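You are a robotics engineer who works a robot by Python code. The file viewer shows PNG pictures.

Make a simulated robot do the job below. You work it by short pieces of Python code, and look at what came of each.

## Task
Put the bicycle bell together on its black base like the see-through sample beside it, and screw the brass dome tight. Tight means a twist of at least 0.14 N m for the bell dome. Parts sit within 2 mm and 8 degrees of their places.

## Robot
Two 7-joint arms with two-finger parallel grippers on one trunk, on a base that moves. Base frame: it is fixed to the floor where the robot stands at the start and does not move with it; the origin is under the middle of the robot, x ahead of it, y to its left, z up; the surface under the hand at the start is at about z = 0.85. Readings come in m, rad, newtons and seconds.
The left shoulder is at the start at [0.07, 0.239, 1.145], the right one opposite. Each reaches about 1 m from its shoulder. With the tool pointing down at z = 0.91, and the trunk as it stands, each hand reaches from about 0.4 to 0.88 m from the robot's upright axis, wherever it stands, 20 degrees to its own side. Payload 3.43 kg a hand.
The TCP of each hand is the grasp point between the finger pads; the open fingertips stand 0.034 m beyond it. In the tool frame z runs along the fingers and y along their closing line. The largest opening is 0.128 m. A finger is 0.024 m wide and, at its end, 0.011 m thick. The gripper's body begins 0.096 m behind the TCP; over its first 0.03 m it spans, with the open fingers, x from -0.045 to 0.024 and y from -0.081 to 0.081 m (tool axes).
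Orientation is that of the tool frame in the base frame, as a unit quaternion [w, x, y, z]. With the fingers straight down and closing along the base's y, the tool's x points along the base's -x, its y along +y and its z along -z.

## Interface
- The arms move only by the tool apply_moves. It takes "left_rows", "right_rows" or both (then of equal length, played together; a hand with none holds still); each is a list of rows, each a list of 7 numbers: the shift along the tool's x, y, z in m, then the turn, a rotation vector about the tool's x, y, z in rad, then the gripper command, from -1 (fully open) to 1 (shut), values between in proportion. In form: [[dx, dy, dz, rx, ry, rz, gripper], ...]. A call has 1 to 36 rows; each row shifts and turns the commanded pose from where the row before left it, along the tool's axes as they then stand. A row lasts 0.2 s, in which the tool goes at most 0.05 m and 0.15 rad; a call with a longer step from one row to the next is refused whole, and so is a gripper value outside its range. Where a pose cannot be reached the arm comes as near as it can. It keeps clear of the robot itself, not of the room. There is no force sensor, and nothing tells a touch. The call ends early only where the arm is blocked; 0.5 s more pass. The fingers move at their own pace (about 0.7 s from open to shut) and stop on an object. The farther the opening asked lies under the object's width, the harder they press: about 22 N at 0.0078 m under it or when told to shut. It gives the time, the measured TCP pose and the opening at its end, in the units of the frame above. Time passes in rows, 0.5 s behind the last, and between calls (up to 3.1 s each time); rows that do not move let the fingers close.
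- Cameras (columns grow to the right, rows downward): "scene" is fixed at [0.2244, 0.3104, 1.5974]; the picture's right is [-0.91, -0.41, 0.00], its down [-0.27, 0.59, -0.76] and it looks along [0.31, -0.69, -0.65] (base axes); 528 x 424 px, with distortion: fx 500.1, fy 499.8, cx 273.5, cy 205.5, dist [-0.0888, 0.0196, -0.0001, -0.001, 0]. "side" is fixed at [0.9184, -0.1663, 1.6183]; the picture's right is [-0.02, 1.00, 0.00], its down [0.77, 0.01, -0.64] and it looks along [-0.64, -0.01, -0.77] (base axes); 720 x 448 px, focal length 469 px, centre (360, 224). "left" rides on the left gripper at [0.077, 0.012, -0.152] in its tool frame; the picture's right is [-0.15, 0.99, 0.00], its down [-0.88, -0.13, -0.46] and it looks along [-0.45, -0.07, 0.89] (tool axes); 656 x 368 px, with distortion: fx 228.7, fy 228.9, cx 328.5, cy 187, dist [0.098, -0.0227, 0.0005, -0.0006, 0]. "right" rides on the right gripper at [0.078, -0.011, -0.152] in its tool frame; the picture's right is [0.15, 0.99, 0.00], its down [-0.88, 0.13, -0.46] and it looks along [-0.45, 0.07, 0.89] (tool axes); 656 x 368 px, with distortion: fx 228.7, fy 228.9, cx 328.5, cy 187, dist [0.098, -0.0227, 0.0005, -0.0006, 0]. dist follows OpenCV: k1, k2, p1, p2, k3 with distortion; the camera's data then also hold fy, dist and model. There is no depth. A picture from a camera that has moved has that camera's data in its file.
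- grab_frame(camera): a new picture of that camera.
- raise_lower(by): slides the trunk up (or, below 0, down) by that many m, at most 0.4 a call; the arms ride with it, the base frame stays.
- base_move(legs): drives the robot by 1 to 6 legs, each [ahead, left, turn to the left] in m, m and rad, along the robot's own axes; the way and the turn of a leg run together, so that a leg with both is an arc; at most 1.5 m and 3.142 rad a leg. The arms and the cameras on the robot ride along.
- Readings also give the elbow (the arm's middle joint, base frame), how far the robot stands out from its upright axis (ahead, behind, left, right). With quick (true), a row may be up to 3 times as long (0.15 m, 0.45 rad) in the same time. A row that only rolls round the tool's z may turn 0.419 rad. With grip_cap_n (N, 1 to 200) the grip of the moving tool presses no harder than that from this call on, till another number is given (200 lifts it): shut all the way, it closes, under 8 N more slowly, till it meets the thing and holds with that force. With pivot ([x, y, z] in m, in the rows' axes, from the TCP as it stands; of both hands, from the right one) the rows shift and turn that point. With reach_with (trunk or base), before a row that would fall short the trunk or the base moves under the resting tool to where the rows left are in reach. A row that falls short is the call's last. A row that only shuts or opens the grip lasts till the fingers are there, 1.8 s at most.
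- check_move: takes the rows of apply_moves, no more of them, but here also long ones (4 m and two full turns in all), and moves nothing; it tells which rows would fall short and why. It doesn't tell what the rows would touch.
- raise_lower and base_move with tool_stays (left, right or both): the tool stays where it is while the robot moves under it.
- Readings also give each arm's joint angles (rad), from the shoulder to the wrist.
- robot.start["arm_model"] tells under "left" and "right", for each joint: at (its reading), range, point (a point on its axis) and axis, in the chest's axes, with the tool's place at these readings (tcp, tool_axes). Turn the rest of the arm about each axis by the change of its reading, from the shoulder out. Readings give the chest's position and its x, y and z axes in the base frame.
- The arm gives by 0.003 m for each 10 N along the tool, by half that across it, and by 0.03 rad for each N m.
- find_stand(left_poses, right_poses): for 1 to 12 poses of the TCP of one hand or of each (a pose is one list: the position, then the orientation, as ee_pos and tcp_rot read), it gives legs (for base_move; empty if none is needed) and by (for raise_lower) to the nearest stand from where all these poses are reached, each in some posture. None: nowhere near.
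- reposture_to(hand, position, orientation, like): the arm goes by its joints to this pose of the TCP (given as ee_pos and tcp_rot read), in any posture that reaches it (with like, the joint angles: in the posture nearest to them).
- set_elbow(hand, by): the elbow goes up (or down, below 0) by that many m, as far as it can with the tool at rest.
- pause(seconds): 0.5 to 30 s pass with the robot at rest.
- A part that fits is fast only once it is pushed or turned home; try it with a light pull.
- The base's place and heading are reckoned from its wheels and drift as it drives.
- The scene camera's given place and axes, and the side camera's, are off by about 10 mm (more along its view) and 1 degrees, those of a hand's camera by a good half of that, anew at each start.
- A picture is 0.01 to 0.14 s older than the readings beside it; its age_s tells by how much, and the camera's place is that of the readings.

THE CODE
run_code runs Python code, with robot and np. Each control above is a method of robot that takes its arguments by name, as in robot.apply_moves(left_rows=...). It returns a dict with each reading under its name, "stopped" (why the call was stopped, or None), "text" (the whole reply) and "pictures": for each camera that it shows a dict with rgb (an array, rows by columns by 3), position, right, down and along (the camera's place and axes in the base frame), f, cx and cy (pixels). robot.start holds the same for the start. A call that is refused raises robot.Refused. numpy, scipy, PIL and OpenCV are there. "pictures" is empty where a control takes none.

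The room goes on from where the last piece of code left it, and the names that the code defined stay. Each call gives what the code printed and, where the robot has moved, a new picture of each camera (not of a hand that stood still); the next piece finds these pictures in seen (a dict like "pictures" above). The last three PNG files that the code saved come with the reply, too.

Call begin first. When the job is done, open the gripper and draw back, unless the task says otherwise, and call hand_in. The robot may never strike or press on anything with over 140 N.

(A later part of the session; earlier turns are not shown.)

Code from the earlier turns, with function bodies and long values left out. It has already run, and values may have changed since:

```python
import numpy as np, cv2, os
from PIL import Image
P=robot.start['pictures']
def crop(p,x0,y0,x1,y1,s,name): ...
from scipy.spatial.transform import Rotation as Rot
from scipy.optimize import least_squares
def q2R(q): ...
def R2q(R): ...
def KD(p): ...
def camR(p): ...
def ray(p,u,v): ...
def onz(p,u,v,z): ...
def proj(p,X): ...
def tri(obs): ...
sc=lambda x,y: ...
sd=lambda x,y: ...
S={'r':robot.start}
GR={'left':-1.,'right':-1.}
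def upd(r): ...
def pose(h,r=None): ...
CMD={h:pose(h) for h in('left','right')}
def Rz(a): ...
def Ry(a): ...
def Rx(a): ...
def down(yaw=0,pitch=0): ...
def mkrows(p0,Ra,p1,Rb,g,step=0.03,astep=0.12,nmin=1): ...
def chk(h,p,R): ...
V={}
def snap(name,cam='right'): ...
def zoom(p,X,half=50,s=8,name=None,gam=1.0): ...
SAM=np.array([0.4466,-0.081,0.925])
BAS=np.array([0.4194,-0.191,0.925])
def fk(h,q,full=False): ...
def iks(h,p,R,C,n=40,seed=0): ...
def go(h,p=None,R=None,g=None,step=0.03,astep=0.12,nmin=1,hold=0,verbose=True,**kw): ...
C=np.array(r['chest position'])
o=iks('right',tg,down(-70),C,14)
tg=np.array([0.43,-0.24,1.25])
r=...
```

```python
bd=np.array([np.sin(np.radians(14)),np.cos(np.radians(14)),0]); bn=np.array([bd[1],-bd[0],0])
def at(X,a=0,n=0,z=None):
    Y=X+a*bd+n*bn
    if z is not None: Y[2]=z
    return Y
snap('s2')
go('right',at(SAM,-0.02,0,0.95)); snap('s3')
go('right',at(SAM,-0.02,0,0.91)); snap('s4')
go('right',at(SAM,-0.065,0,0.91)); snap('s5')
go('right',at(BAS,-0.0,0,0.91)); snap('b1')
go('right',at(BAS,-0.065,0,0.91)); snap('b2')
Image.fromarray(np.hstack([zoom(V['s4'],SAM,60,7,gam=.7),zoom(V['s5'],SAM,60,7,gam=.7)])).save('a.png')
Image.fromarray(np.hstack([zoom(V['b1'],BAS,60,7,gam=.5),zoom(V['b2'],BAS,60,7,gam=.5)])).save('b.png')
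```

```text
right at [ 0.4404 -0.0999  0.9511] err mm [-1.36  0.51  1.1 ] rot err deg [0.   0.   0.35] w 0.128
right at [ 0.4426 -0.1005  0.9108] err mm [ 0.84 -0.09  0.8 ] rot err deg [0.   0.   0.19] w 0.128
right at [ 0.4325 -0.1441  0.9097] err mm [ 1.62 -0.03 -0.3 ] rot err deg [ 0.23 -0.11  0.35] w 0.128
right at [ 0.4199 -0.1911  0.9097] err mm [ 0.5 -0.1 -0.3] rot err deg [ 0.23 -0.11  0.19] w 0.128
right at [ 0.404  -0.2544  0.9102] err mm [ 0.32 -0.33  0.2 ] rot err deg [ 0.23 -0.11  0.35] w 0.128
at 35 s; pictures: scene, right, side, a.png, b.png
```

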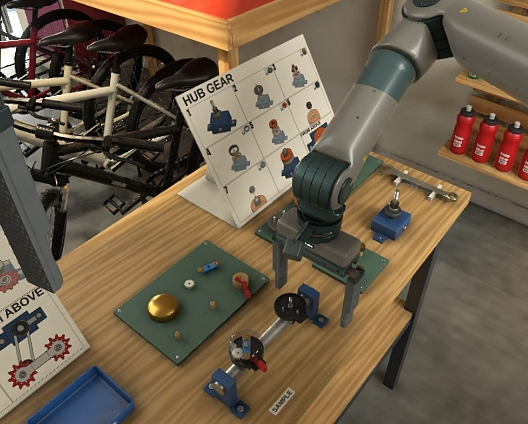

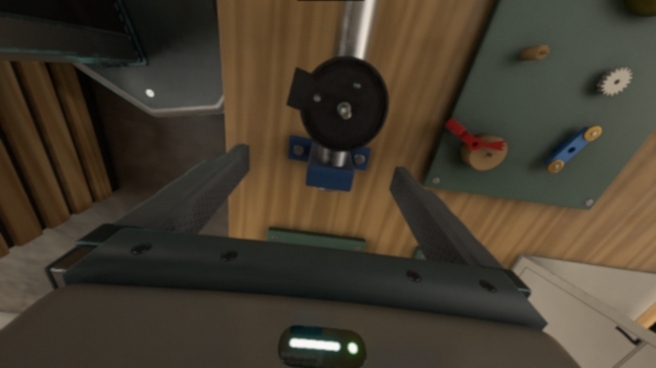

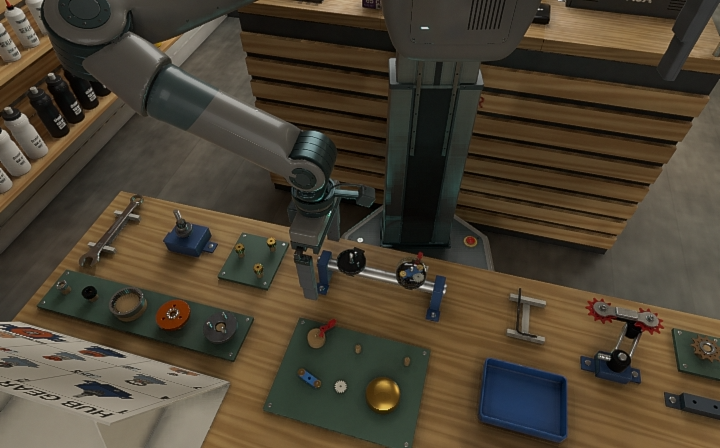

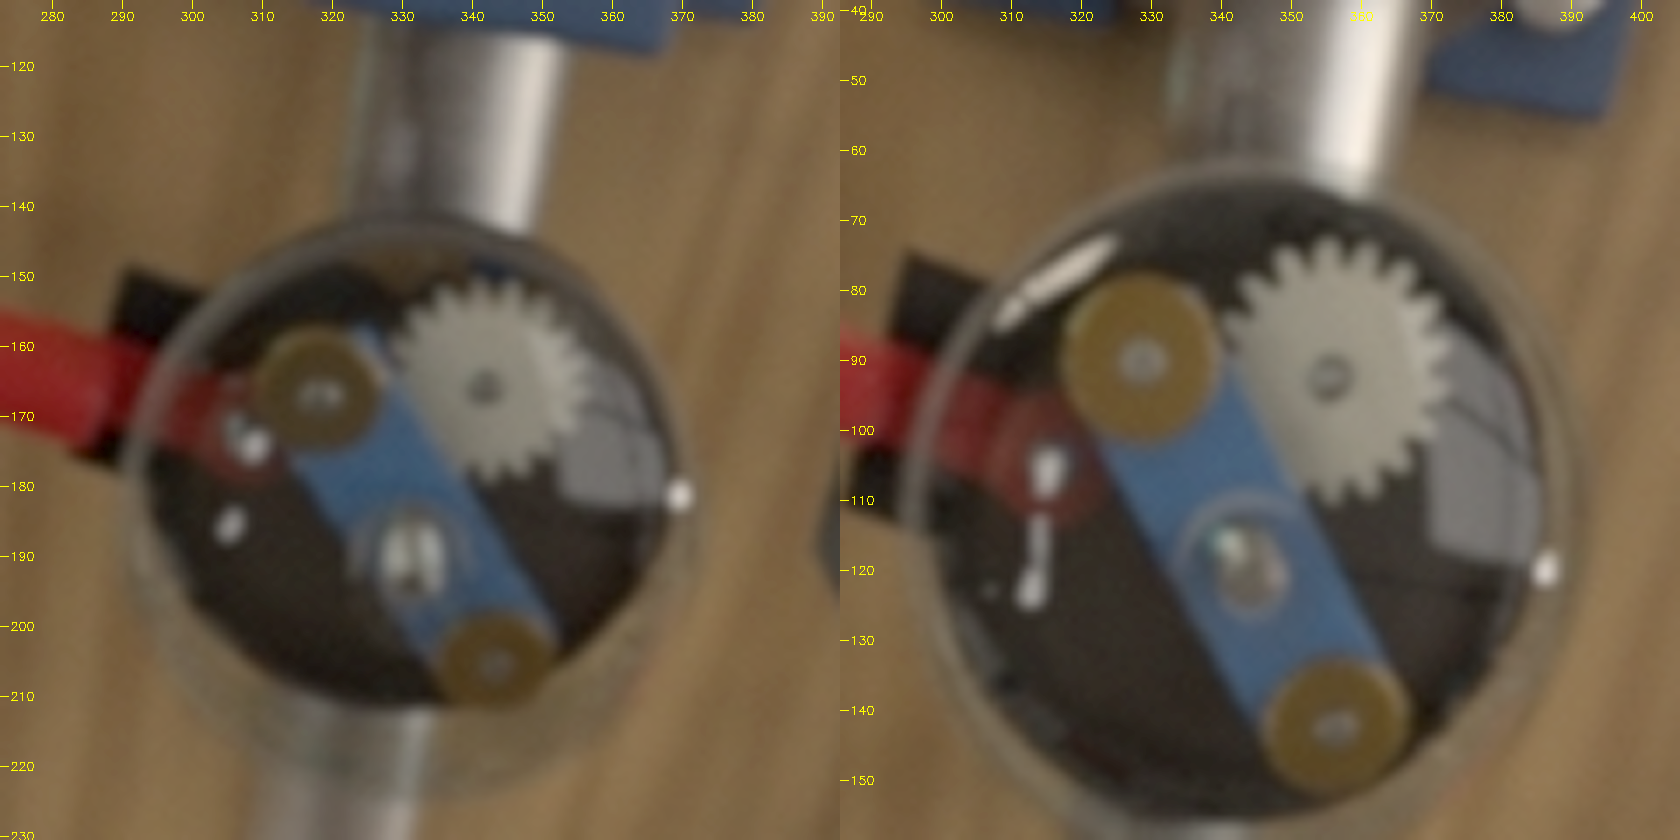

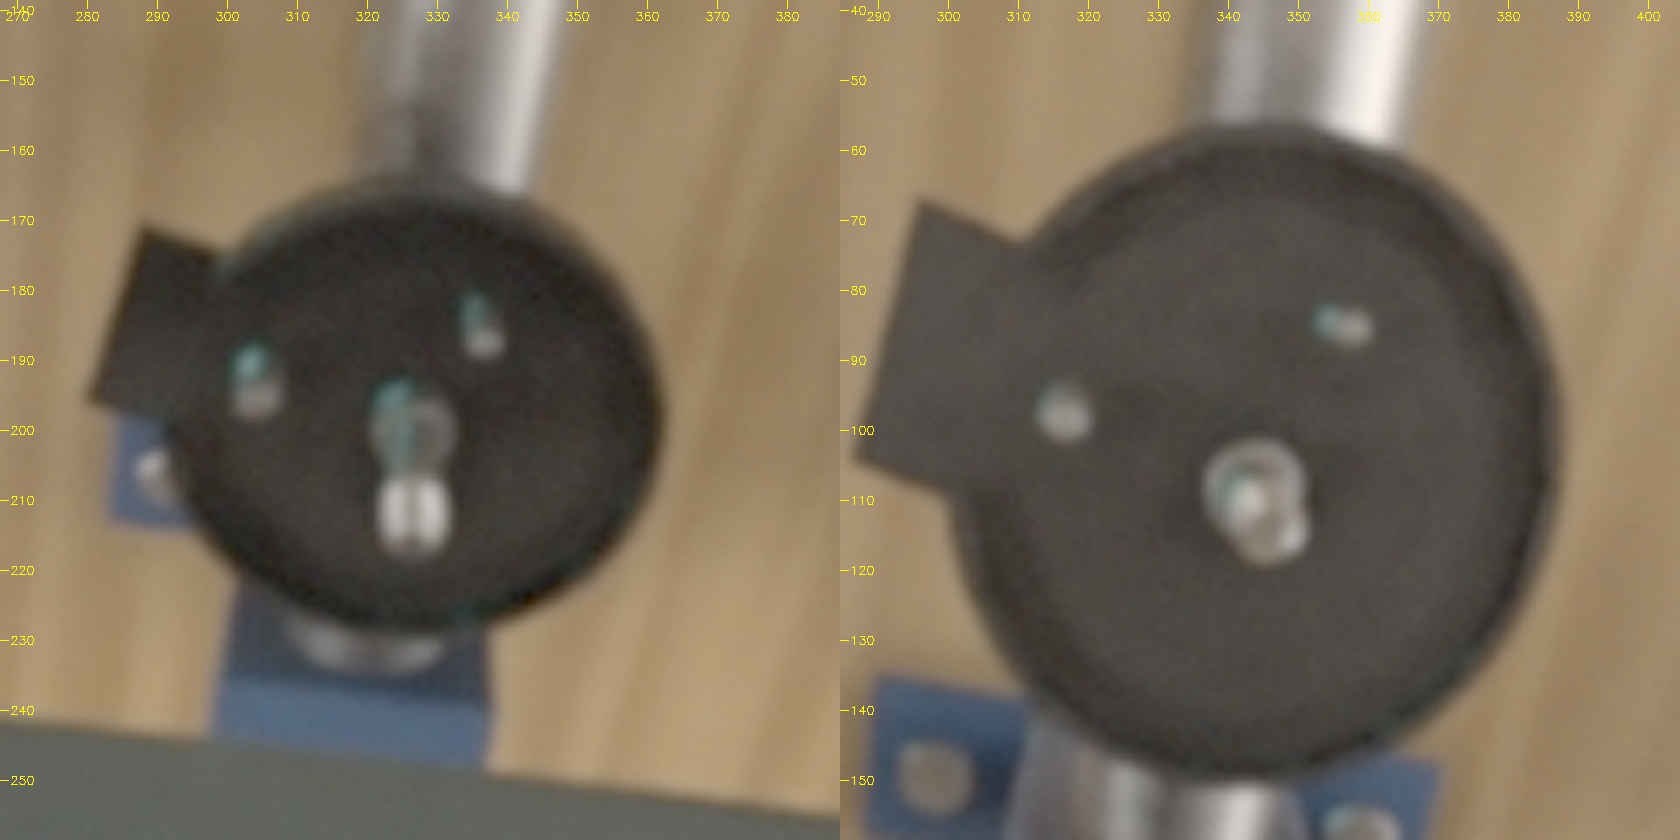

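```python
LEV=np.array([0.53,-0.24,0.865]); GEA=np.array([0.6326,-0.201,0.86]); ROT=np.array([0.6198,-0.254,0.86]); DOM=np.array([0.645,-0.132,0.865])
go('right',at(BAS,-0.065,0,1.0)); snap('b3')
go('right',[0.56,-0.26,1.0]); snap('m1')
go('right',[0.56,-0.27,0.94]); snap('m2')
go('right',[0.57,-0.20,0.94]); snap('m3')
Image.fromarray(cv2.resize(V['m2']['rgb'],None,fx=2.5,fy=2.5,interpolation=cv2.INTER_CUBIC)).save('a.png')
Image.fromarray(cv2.resize(V['m3']['rgb'],None,fx=2.5,fy=2.5,interpolation=cv2.INTER_CUBIC)).save('b.png')
```

```text
right at [ 0.4033 -0.2547  0.9996] err mm [-0.38 -0.63 -0.4 ] rot err deg [ 0.23 -0.11  0.35] w 0.128
right at [ 0.56   -0.2602  1.0004] err mm [ 0.  -0.2  0.4] rot err deg [0.25 0.05 0.35] w 0.128
right at [ 0.5614 -0.2699  0.9404] err mm [1.4 0.1 0.4] rot err deg [0.25 0.05 0.35] w 0.128
right at [ 0.5694 -0.2016  0.9397] err mm [-0.6 -1.6 -0.3] rot err deg [0.   0.   0.19] w 0.128
at 40 s; pictures: scene, right, side, a.png, b.png
```

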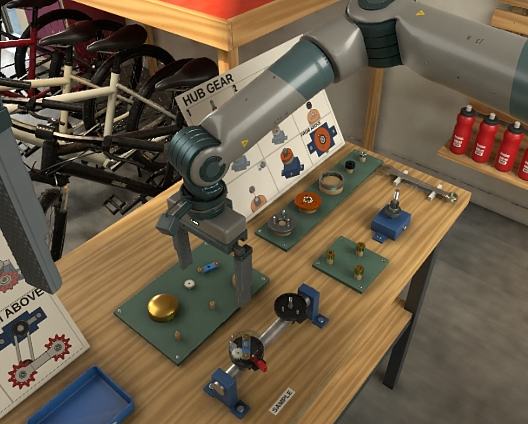

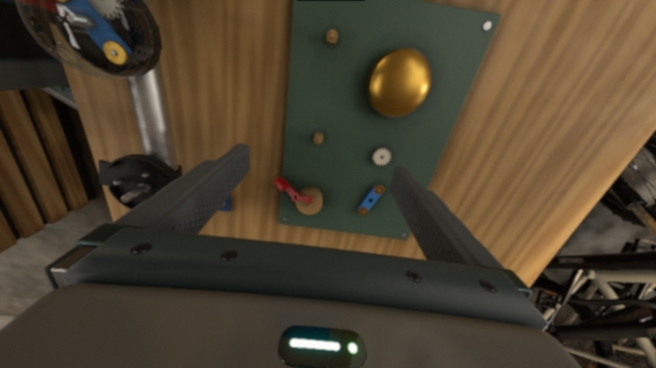

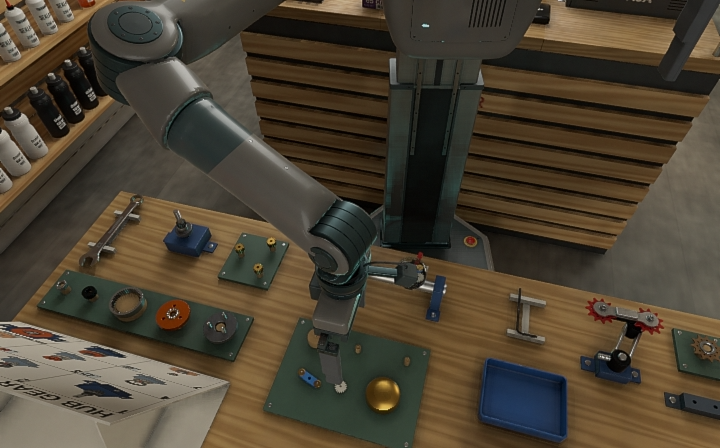

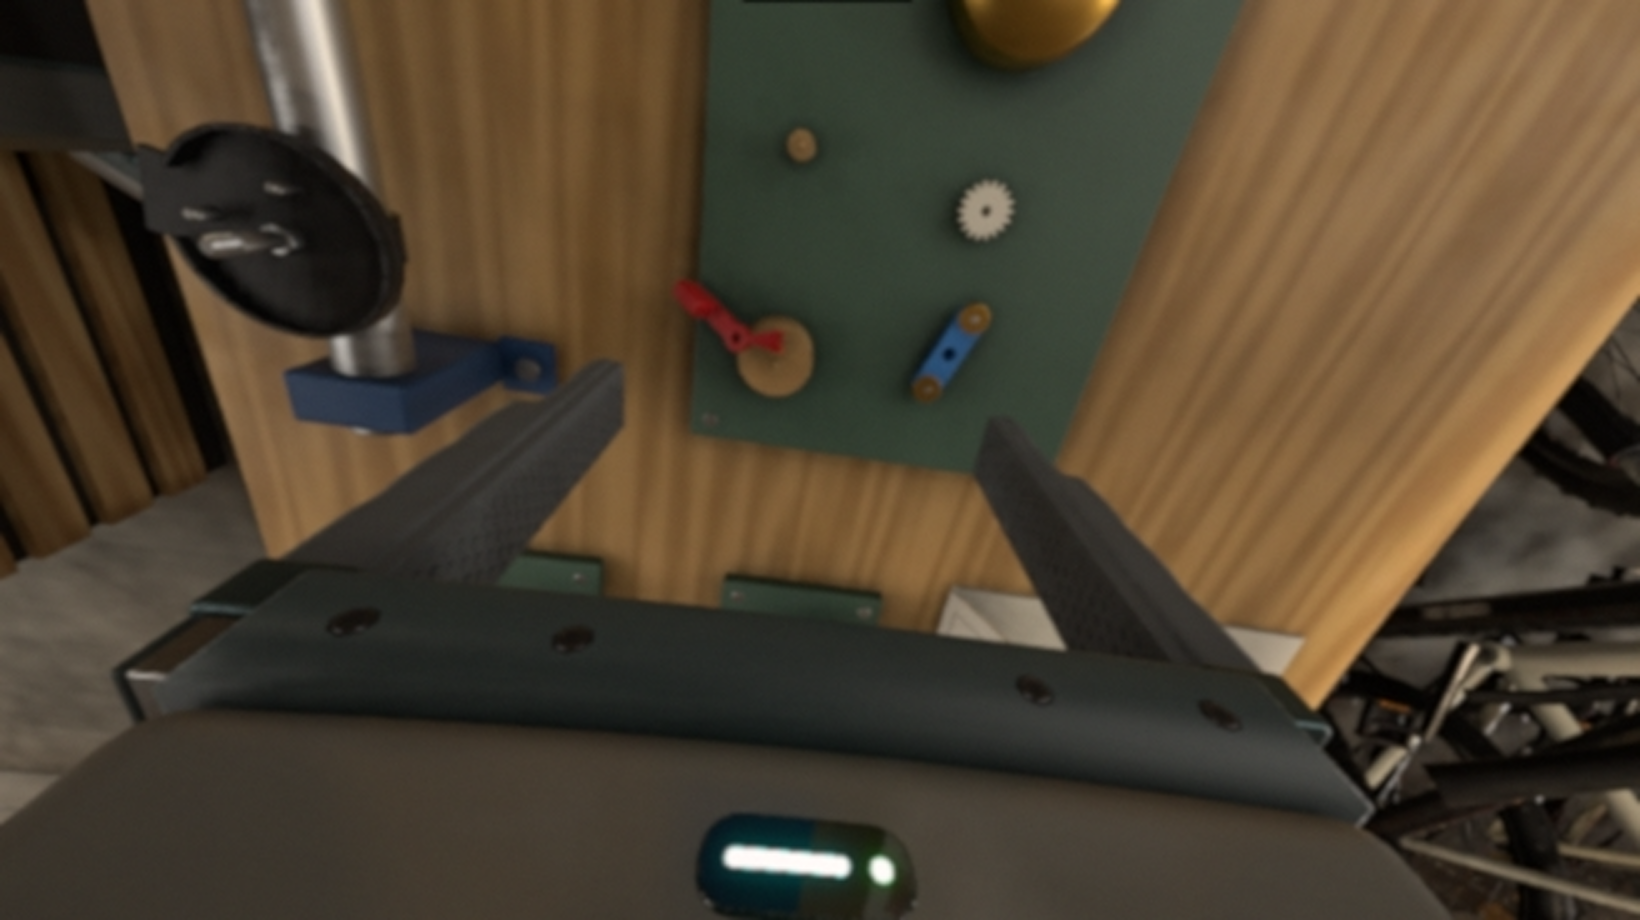

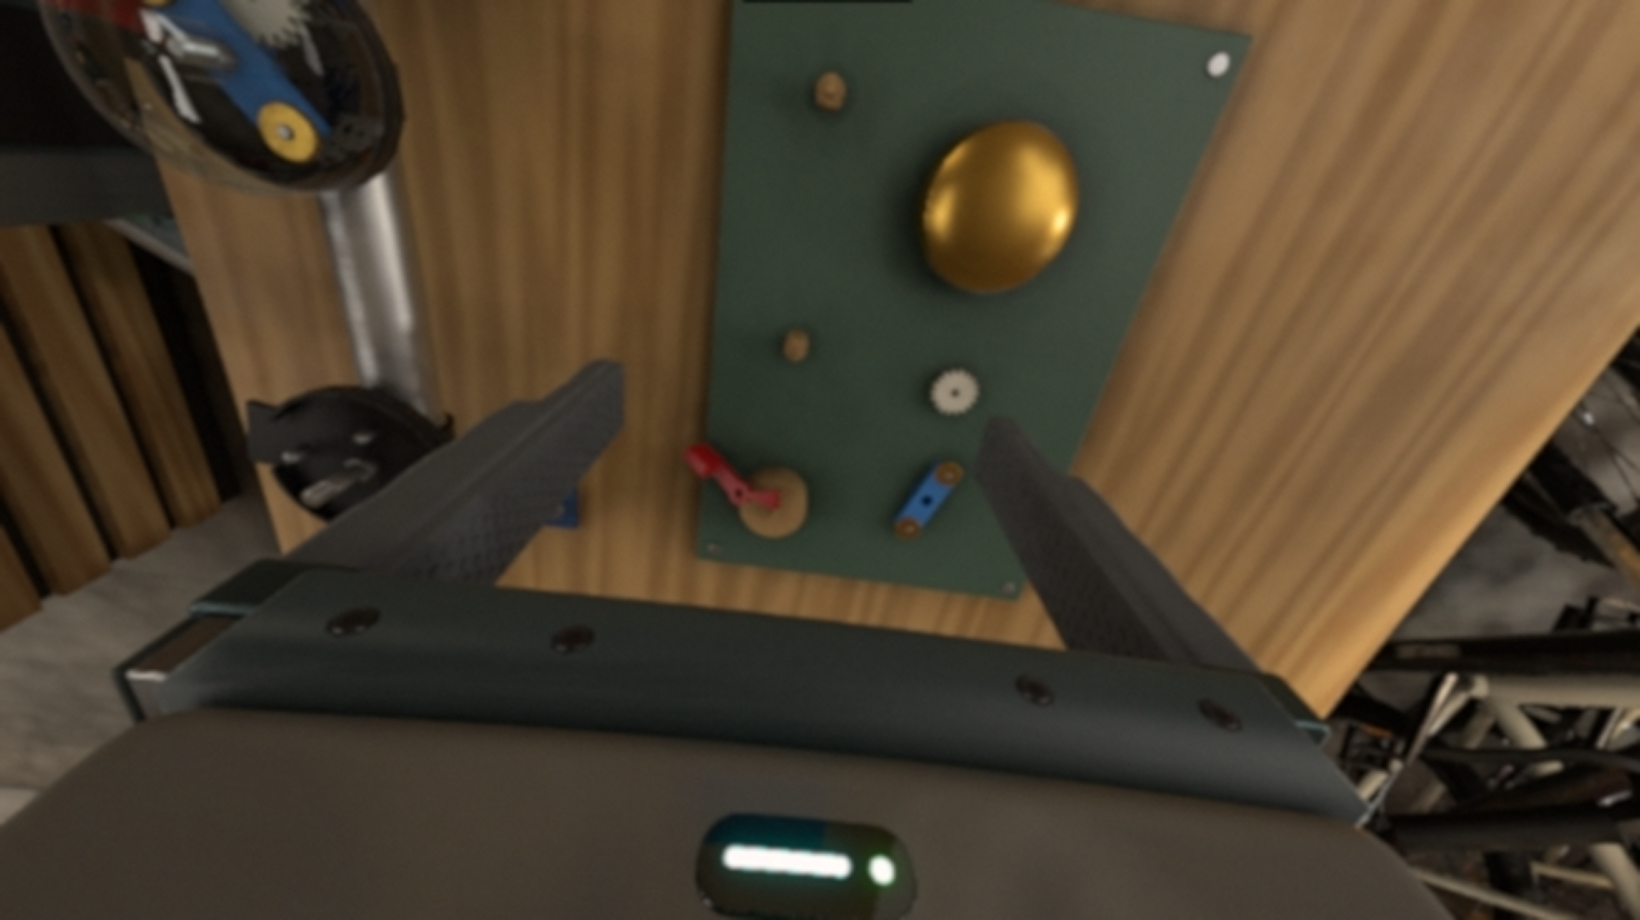

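```python
ctr=np.array([0.585,-0.225,0.935])
for i,yw in enumerate([-149,-194,-239]):
    go('right',ctr,down(yw),astep=0.14); snap(f'c{i}')
go('right',ctr,down(-149),astep=0.14)
for i,yw in enumerate([-59,-14,31]):
    go('right',ctr,down(yw),astep=0.14); snap(f'c{i+3}')
print(S['r']['text'])
Image.fromarray(np.vstack([np.hstack([zoom(V[f'c{i+3*j}'],LEV,35,8) for i in range(3)]) for j in range(2)])).save('a.png')
```

```text
right at [ 0.5843 -0.2247  0.9353] err mm [-0.7  0.3  0.3] rot err deg [-0.17  0.19 -0.15] w 0.128
right at [ 0.585  -0.2265  0.9335] err mm [ 0.  -1.5 -1.5] rot err deg [-0.07  0.36 -0.01] w 0.128
right at [ 0.5845 -0.2268  0.9338] err mm [-0.5 -1.8 -1.2] rot err deg [0.27 0.24 0.18] w 0.128
right at [ 0.5845 -0.2263  0.9357] err mm [-0.5 -1.3  0.7] rot err deg [-0.25  0.05 -0.15] w 0.128
right at [ 0.5849 -0.2262  0.9359] err mm [-0.1 -1.2  0.9] rot err deg [-0.04  0.16  0.18] w 0.128
right at [ 0.5848 -0.2264  0.9358] err mm [-0.2 -1.4  0.8] rot err deg [ 0.01  0.11 -0.14] w 0.128
right at [ 0.5844 -0.2263  0.9354] err mm [-0.6 -1.3  0.4] rot err deg [ 0.08  0.14 -0.04] w 0.128
t: 54.8
left_ee_pos: [0.4596, 0.2226, 1.3617]
left_tcp_rot: [0.0, 0.0, 1.0, -0.002]
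left_width: 0.1283
left_joint angles: [2.176, 0.735, -1.597, 1.799, -1.038, 1.824, -2.011]
left_elbow: [0.293, 0.5026, 1.4984]
right_ee_pos: [0.5844, -0.2263, 0.9354]
right_tcp_rot: [-0.001, -0.267, 0.964, 0.001]
right_width: 0.128
right_joint angles: [1.597, 0.62, -1.977, 1.592, -1.553, 1.176, -2.714]
right_elbow: [0.3763, -0.4647, 1.3003]
right joints allow a turn about the tool's z of: [5.585, -0.175]
trunk travel left (down, up): [-0.792, 0.148]
robot x, y, heading: [-0.0592, -0.0052, -0.004]
stands out: [0.702, 0.299, 0.574, 0.548]
chest position: [-0.0534, -0.0006, 1.3059]
chest axes: [[1.0, 0.0001, -0.0043], [-0.0001, 1.0, -0.0001], [0.0043, 0.0001, 1.0]]
at 55 s; pictures: scene, right, side, a.png
```

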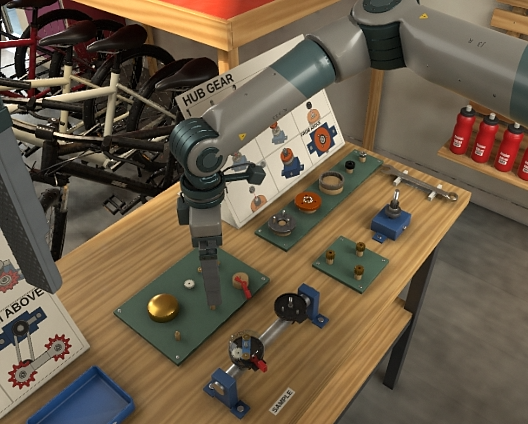

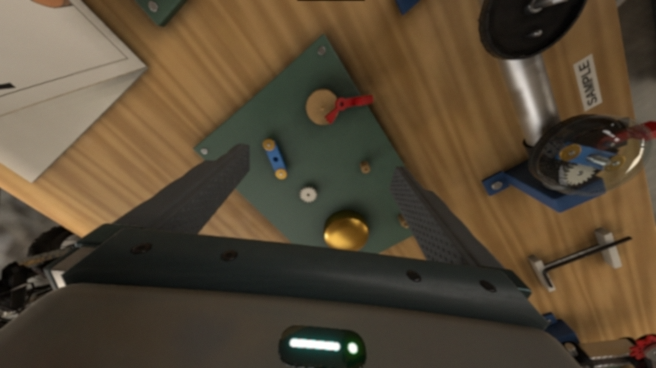

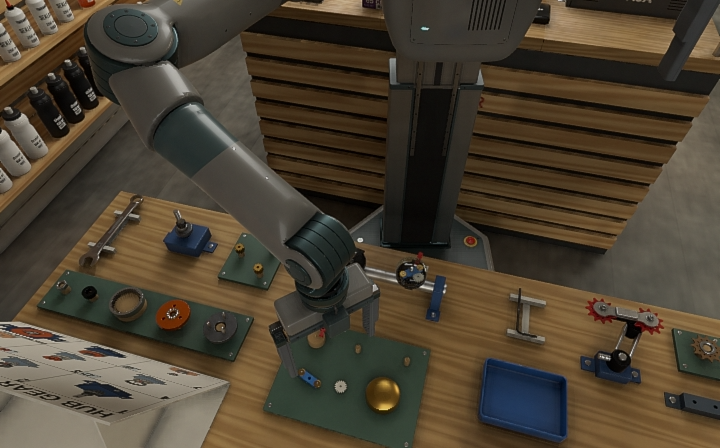

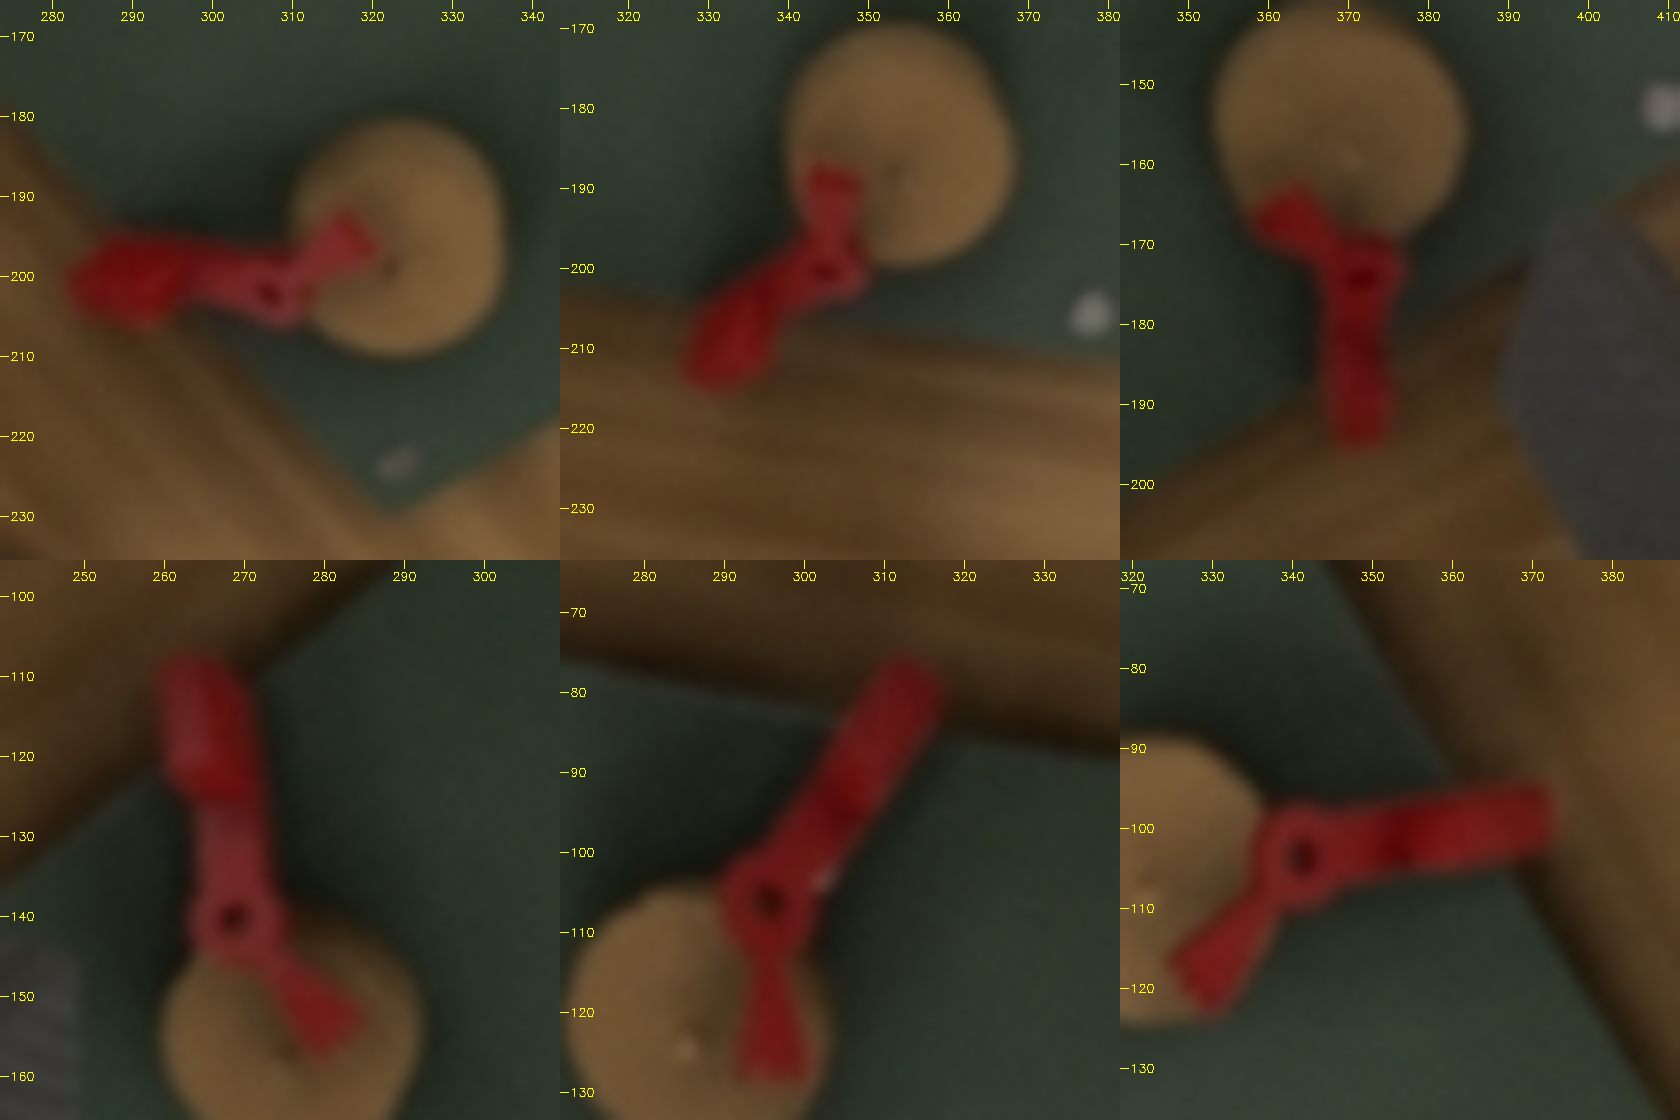

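```python
names=['b2','m1','m2','m3','c0','c1','c2','c3','c4','c5']
def tile(ims,n):
    h,w=ims[0].shape[:2]
    ims=list(ims)+[np.zeros_like(ims[0])]*((-len(ims))%n)
    return np.vstack([np.hstack(ims[i:i+n]) for i in range(0,len(ims),n)])
Image.fromarray(tile([zoom(V[n],GEA,20,8) for n in names],5)).save('a.png')
Image.fromarray(tile([zoom(V[n],ROT,28,6) for n in names],5)).save('b.png')
Image.fromarray(tile([V[n]['rgb'] for n in names[4:]],2)).save('c.png')
```

```text
at 55 s; pictures: a.png, b.png, c.png
```

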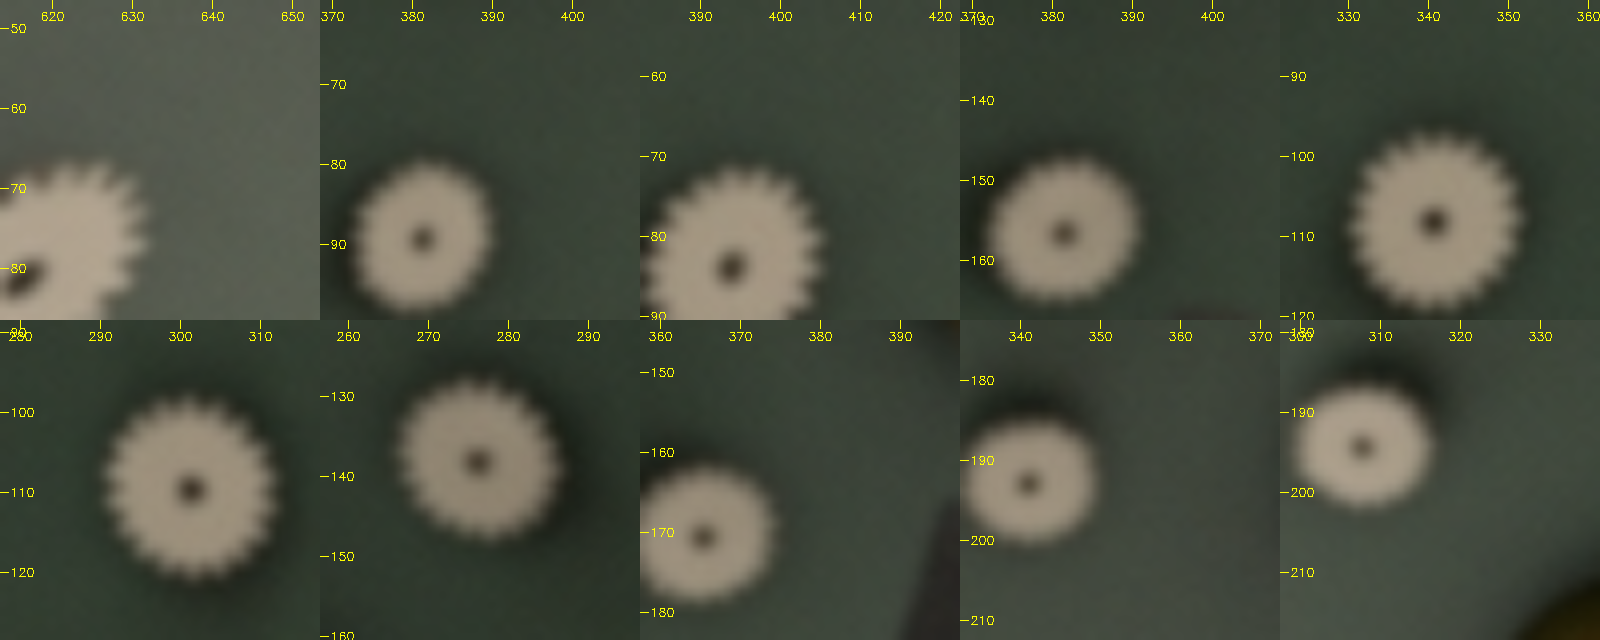

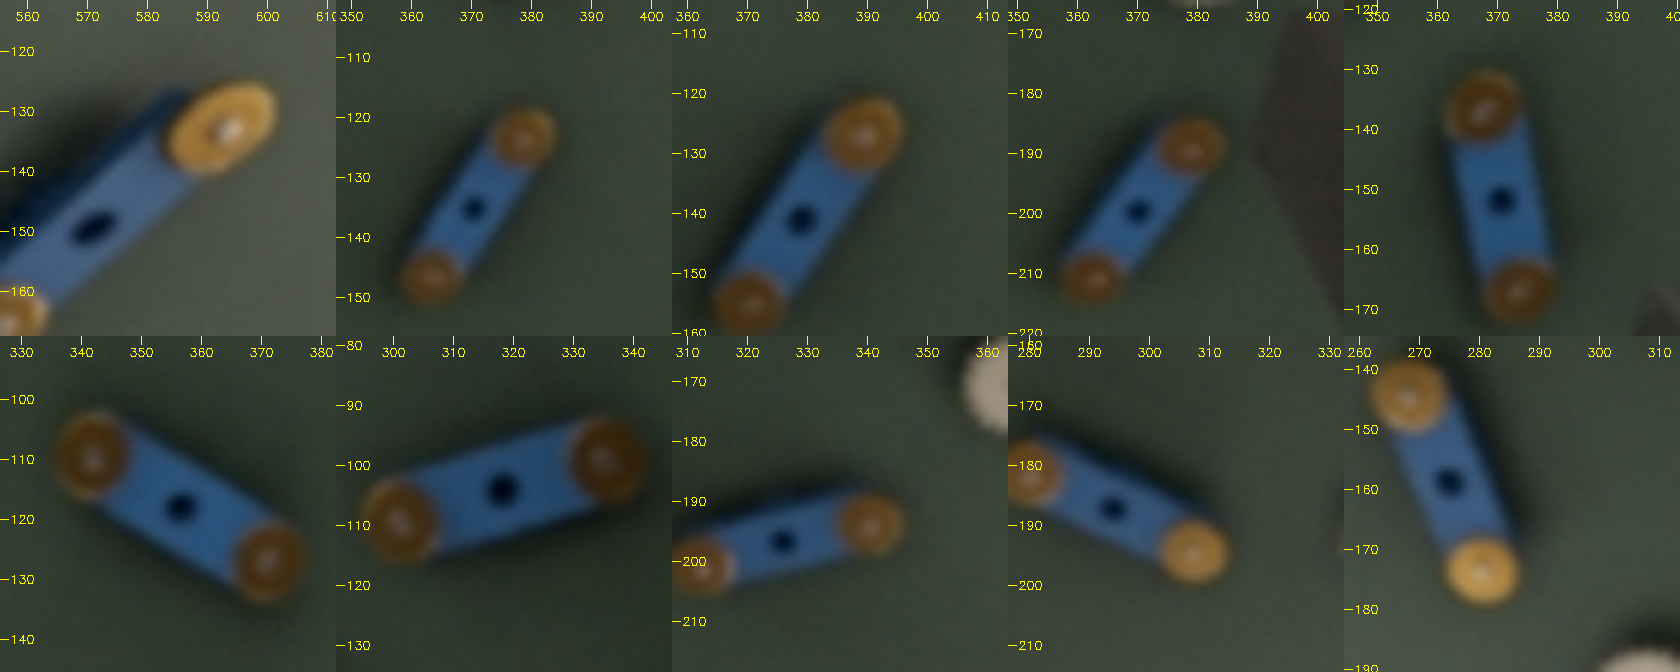

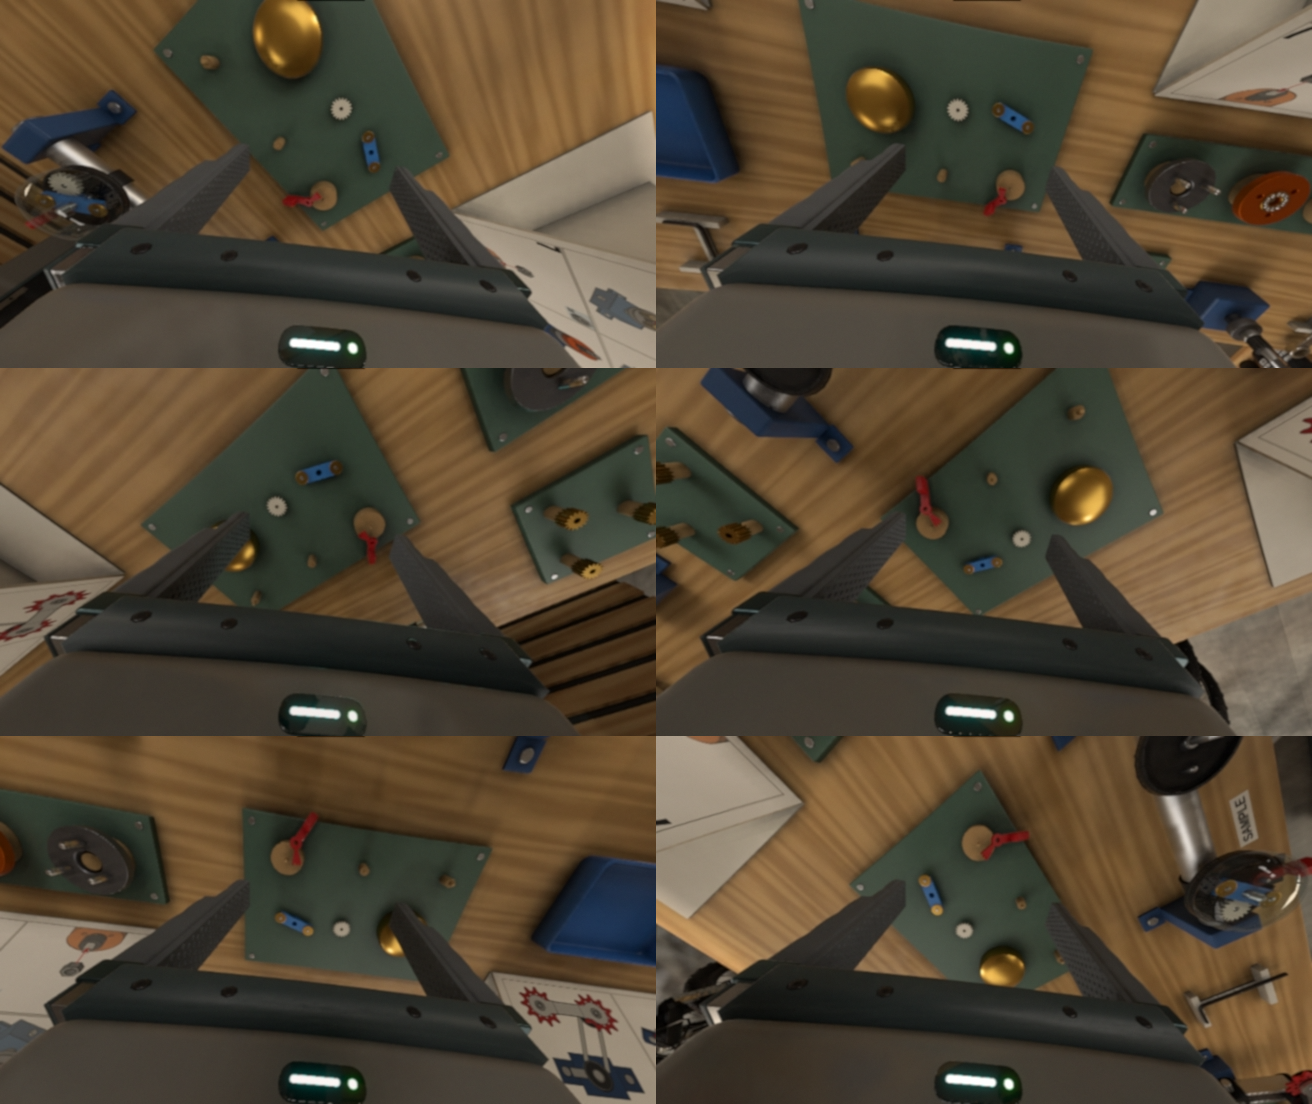

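```python
from scipy import ndimage as ndi
def blob(p,u,v,sign=-1,ch=None,search=2,sig=1.5):
    im=p['rgb'].astype(float); g=im.mean(2) if ch is None else im[...,ch]
    L=-sign*ndi.gaussian_laplace(g,sig)*sig**2
    u0,v0=int(round(u)),int(round(v))
    if u0<6+search or v0<6+search or u0>g.shape[1]-7-search or v0>g.shape[0]-7-search: return None
    w=L[v0-search:v0+search+1,u0-search:u0+search+1]
    j,i=np.unravel_index(np.argmax(w),w.shape); u0+=i-search; v0+=j-search
    yy,xx=np.mgrid[-1:2,-1:2]; A=np.c_[np.ones(9),xx.ravel(),yy.ravel(),xx.ravel()**2,(xx*yy).ravel(),yy.ravel()**2]
    c=np.linalg.lstsq(A,L[v0-1:v0+2,u0-1:u0+2].ravel(),rcond=None)[0]
    d=-np.linalg.solve([[2*c[3],c[4]],[c[4],2*c[5]]],c[1:3])
    if np.abs(d).max()>1.2: return None
    return np.array([u0+d[0],v0+d[1]]),c[0]
OBS={}
man={'gear':dict(b2=(616,81.5),m1=(381.3,89.3),m2=(394,84),m3=(381.5,156.7),c0=(340.7,108.2),c1=(301.4,109.8),c2=(276.2,138.2),c3=(365.4,170.7),c4=(341,193),c5=(307.8,194.5)),
'rot':dict(b2=(571,149.3),m1=(370.5,135.3),m2=(379,141.2),m3=(370.2,199.8),c0=(370.7,152),c1=(356.7,118),c2=(318.2,104),c3=(326,196.7),c4=(294,187.2),c5=(275,158.8)),
'lev':dict(m2=(294,134.5),m3=(295,196.5),c0=(307,202),c1=(344.8,200.3),c2=(371.8,174),c3=(268.6,140.2),c4=(295.7,106),c5=(341.5,103.6))}
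for f,ch in (('gear',None),('rot',2),('lev',0)):
    for n,uv in man[f].items():
        b=blob(V[n],*uv,-1,ch)
        if b is not None: OBS[(f,n)]=b[0]
man2={'scr1':dict(c0=(439,155),c1=(427,59),c5=(204,152),c4=(251,221),m3=(404,235),b2=(589,203)),
'scr2':dict(c0=(323,223),c1=(378,206),c2=(410,153),c4=(251,85),c5=(321,51),m2=(284,167),m3=(285,219),b2=(436,181)),
'scr3':dict(c0=(167,53),c4=(481,118)),
'scr4':dict(c2=(151,157),c3=(497,144),m3=(487,25))}
for f in man2:
    for n,uv in man2[f].items():
        b=blob(V[n],*uv,1,2,sig=2.2)
        if b is not None: OBS[(f,n)]=b[0]
HE={'right':np.zeros(6),'left':np.zeros(6)}
def corr(p,he=None,d=None):
    q=dict(p); R=camR(p); u,_,vt=np.linalg.svd(R); R=u@vt; c=np.array(p['position'])
    if he is None: he=HE.get(p.get('cam'),np.zeros(6))
    if d is None: d=p.get('d')
    c2=c+R@he[:3]; R2=R@Rot.from_rotvec(he[3:]).as_matrix()
    if d is not None:
        piv=p['tcp'][0] if p.get('tcp') is not None else c
        dR=Rot.from_rotvec(d[3:]).as_matrix(); c2=piv+dR@(c2-piv)+d[:3]; R2=dR@R2
    q['position']=c2;q['right'],q['down'],q['along']=R2.T
    return q
def BA(OBS,sp=0.0005,sr=0.003,spx=lambda f:0.4 if f.startswith('scr') else 0.15,fit=('right',),show=True):
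    fs=sorted({f for f,n in OBS}); vs=sorted({n for f,n in OBS})
    X0=np.array([tri([(corr(V[n]),*OBS[f,n]) for n in vs if (f,n) in OBS])[0] for f in fs])
    byv={n:[(i,f) for i,f in enumerate(fs) if (f,n) in OBS] for n in vs}
    def un(x):
        he=dict(HE)
        for i,h in enumerate(fit): he[h]=x[6*i:6*i+6]
        k=6*len(fit); return he,x[k:k+6*len(vs)].reshape(-1,6),x[k+6*len(vs):].reshape(-1,3)
    def res(x):
        he,D,X=un(x); out=[]
        for j,n in enumerate(vs):
            c=corr(V[n],he.get(V[n]['cam'],np.zeros(6)),D[j]); idx=[i for i,f in byv[n]]
            e=proj(c,X[idx])-np.array([OBS[f,n] for i,f in byv[n]])
            out.append((e/np.array([spx(f) for i,f in byv[n]])[:,None]).ravel())
        out.append((D/np.r_[[sp]*3,[sr]*3]).ravel())
        for h in fit: out.append(he[h]/np.r_[[0.005]*3,[0.01]*3])
        return np.concatenate(out)
    x0=np.r_[np.concatenate([HE[h] for h in fit]) if fit else [],np.zeros(6*len(vs)),X0.ravel()]
    s=least_squares(res,x0,x_scale=1e-3,loss='soft_l1',f_scale=2)
    he,D,X=un(s.x); cov=np.linalg.inv(s.jac.T@s.jac); sd=np.sqrt(np.diag(cov))
    if show:
        for i,h in enumerate(fit): print('HE',h,he[h][:3]*1e3,np.degrees(he[h][3:]),'sd',sd[6*i:6*i+3]*1e3,np.degrees(sd[6*i+3:6*i+6]))
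        for j,n in enumerate(vs):
            c=corr(V[n],he.get(V[n]['cam'],np.zeros(6)),D[j])
            print(n,np.round(D[j][:3]*1e3,2),np.round(np.degrees(D[j][3:]),2),' '.join(f"{f}:{np.linalg.norm(proj(c,X[i])[0]-OBS[f,n]):.1f}" for i,f in byv[n]))
        for i,f in enumerate(fs): print(f,X[i])
    return he,dict(zip(vs,D)),dict(zip(fs,X))
he,D,X=BA(OBS)
```

```text
HE right [4.8301 1.4564 1.1893] [ 0.5502  0.312  -0.1938] sd [0.5568 2.391  4.5148] [0.1728 0.1465 0.2091]
b2 [-0.19  0.01  0.18] [ 0.12 -0.19 -0.07] gear:0.0 rot:0.0 scr1:0.4 scr2:1.0
c0 [-0.3  -1.2   0.56] [0.   0.11 0.1 ] gear:0.1 lev:0.1 rot:0.1 scr1:0.2 scr2:0.3 scr3:0.2
c1 [-0.8   0.18  0.38] [0.06 0.11 0.14] gear:0.1 lev:0.3 rot:0.1 scr2:0.7
c2 [ 0.52 -0.76 -0.97] [-0.12 -0.01 -0.01] gear:0.1 lev:0.1 rot:0.1 scr2:0.6 scr4:0.2
c3 [-0.28  0.82 -1.09] [ 0.1   0.05 -0.13] gear:0.1 lev:0.1 rot:0.0 scr4:0.1
c4 [-0.01 -0.39  0.29] [-0.22  0.04 -0.13] gear:0.1 lev:0.1 rot:0.0 scr1:0.1 scr2:3.6 scr3:0.3
c5 [ 0.81  0.33 -0.23] [ 0.02 -0.12 -0.11] gear:0.0 lev:0.1 rot:0.1 scr1:0.1 scr2:1.7
m1 [ 0.15 -0.13 -0.05] [-0.04 -0.03  0.02] gear:0.1 rot:0.1
m2 [ 0.13  0.75 -0.01] [ 0.04 -0.07  0.06] gear:0.1 lev:0.1 rot:0.1 scr2:1.2
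m3 [0.02 0.14 0.47] [-0.02 -0.02  0.14] gear:0.1 lev:0.1 rot:0.1 scr1:0.5 scr2:0.9 scr4:0.1
gear [ 0.6308 -0.2092  0.8608]
lev [ 0.5348 -0.2437  0.8702]
rot [ 0.6187 -0.2604  0.8608]
scr1 [ 0.661  -0.3197  0.8535]
scr2 [ 0.5138 -0.2823  0.8539]
scr3 [ 0.5689 -0.0704  0.8525]
scr4 [ 0.7147 -0.1072  0.8531]
at 55 s; pictures: none, as the robot has not moved
```

```python
HE['right']=he['right']
def boxpts(x,y,z,n=(3,3,8)):
    g=np.meshgrid(np.linspace(*x,n[0]),np.linspace(*y,n[1]),np.linspace(*z,n[2])); return np.stack([a.ravel() for a in g],1)
def handpts(h,w=0.128):
    s=1 if h=='left' else -1
    return np.vstack([boxpts((-.012,.012),(w/2,w/2+.012),(-.01,.034)),boxpts((-.012,.012),(-w/2-.012,-w/2),(-.01,.034)),
      boxpts((-.014,.014),(w/2,w/2+.018),(-.096,-.01)),boxpts((-.014,.014),(-w/2-.018,-w/2),(-.096,-.01)),
      boxpts((-.05,.035),(-.085,.085),(-.17,-.096),(5,9,4)),boxpts((.055,.11),(s*.012-.028,s*.012+.028),(-.19,-.135),(4,4,4)),boxpts((-.055,.055),(-.055,.055),(-.29,-.17),(5,5,6))])
BAS=np.array([0.4204,-0.195,0.925]); SAM=np.array([0.4466,-0.085,0.925])
# obstacles: (centre xy, half along bar, half across, top)
OB={'table':([.55,-.1],1,.3,.853),'bar':((BAS[:2]+SAM[:2])/2,.115,.014,.922),'base':(BAS[:2],.03,.038,.94),'sample':(SAM[:2],.033,.05,.947),
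'dome':([.643,-.139],.03,.03,.88),'puck':([.54,-.248],.022,.03,.879),'peg1':([.553,-.177],.006,.006,.873),'peg2':([.569,-.108],.006,.006,.873),'tray':([.63,.075],.07,.06,.885),
'hubmat1':([.42,-.385],.055,.055,.895),'hubmat2':([.55,-.55],.2,.045,.89),'hex':([.47,.10],.035,.05,.885),'chain':([.52,.25],.07,.09,.94)}
def clear(h,p,R,w=0.128,top=3):
    Q=handpts(h,w)@R.T+p; out=[]
    for k,(c,ha,hn,zt) in OB.items():
        d=Q[:,:2]-c; e=np.c_[np.abs(d@bd[:2])-ha,np.abs(d@bn[:2])-hn,Q[:,2]-zt]
        out.append((round(float((np.linalg.norm(np.maximum(e,0),axis=1)+np.minimum(e.max(1),0)).min())*1e3,1),k))
    return sorted(out)[:top]
def tilt(yaw,t): return down(yaw)@Ry(-t)
CAMT={'right':np.array([.078,-.011,-.152]),'left':np.array([.077,.012,-.152])}
for p,R in [([.58,-.235,.915],tilt(-104,30)),([.58,-.235,.91],tilt(-104,45)),([.58,-.235,.91],tilt(-104,55))]:
    print(clear('right',np.array(p),R),p+R@CAMT['right'])
go('right',[.58,-.235,.96],down(-104),astep=.14)
print(chk('right',[.58,-.235,.92],tilt(-104,30)),chk('right',[.58,-.235,.92],tilt(-104,45)))
print(chk('right',[.56,-.235,.92],tilt(-14,30)),chk('right',[.56,-.235,.92],tilt(-194,30)))
```

```text
[(0.6, 'puck'), (26.6, 'table'), (44.5, 'base')] [ 0.6041 -0.0931  1.0076]
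[(-1.5, 'puck'), (24.5, 'table'), (31.3, 'sample')] [ 0.6087 -0.0745  0.9623]
[(1.7, 'puck'), (27.7, 'table'), (30.7, 'sample')] [ 0.6103 -0.0681  0.9333]
right at [ 0.579  -0.2344  0.9606] err mm [-1.   0.6  0.6] rot err deg [0.18 0.14 0.19] w 0.128
every row is in reach every row is in reach
every row is in reach every row is in reach
at 59 s; pictures: scene, right, side
```

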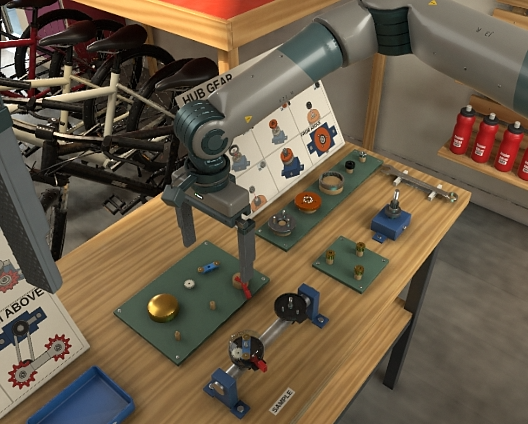

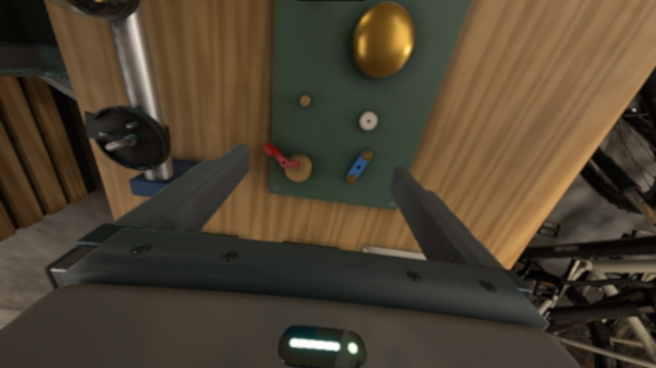

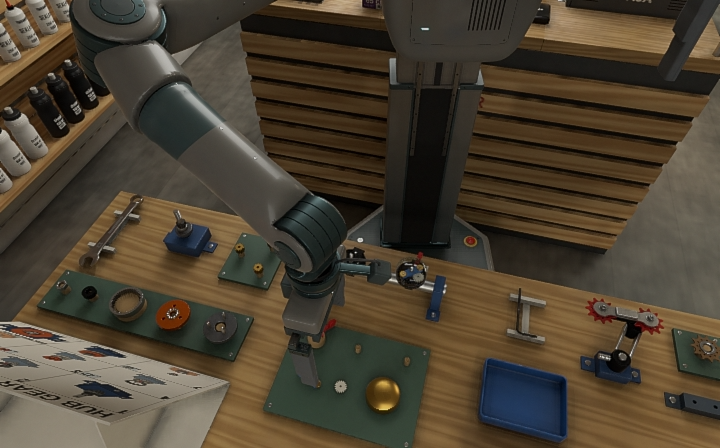

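```python
def sgo(h,p,R,minc=10,**kw):
    p=np.array(p,float); p0,Ra=CMD[h]; rv=Rot.from_matrix(Ra.T@R).as_rotvec()
    worst=min(clear(h,p0+(p-p0)*t,Ra@Rot.from_rotvec(rv*t).as_matrix(),S['r'][h+'_width'])[0] for t in np.linspace(0.1,1,15))
    if worst[0]<minc: raise RuntimeError(f'too near {worst}')
    return go(h,p,R,**kw)
sgo('right',[.575,-.265,.935],tilt(-104,30)); snap('t1')
sgo('right',[.575,-.275,.93],tilt(-104,50)); snap('t2')
print(S['r']['right_joint angles'])
sgo('right',[.565,-.25,.96],tilt(-150,10))
sgo('right',[.55,-.25,.935],tilt(-170,35)); snap('t3')
print(S['r']['right_joint angles'])
LEV=X['lev'];GEA=X['gear'];ROT=X['rot']
Image.fromarray(tile([zoom(corr(V[n]),F,40,7,gam=.7) for n in('t1','t2','t3') for F in (LEV,GEA,ROT)],3)).save('a.png')
```

```text
right at [ 0.576  -0.2639  0.9357] err mm [1.  1.1 0.7] rot err deg [-0.04  0.08 -0.14] w 0.128
right at [ 0.5761 -0.2746  0.9306] err mm [1.1 0.4 0.6] rot err deg [-0.05  0.09  0.34] w 0.128
[1.581, 0.206, -2.286, 1.271, -1.587, 1.731, -0.281]
right at [ 0.5642 -0.2501  0.9619] err mm [-0.8 -0.1  1.9] rot err deg [-0.06 -0.05 -0.22] w 0.128
right at [ 0.5526 -0.2505  0.9368] err mm [ 2.6 -0.5  1.8] rot err deg [-0.05  0.05 -0.24] w 0.128
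[1.52, 0.41, -2.039, 1.084, -1.11, 1.672, 0.419]
at 65 s; pictures: scene, right, side, a.png
```

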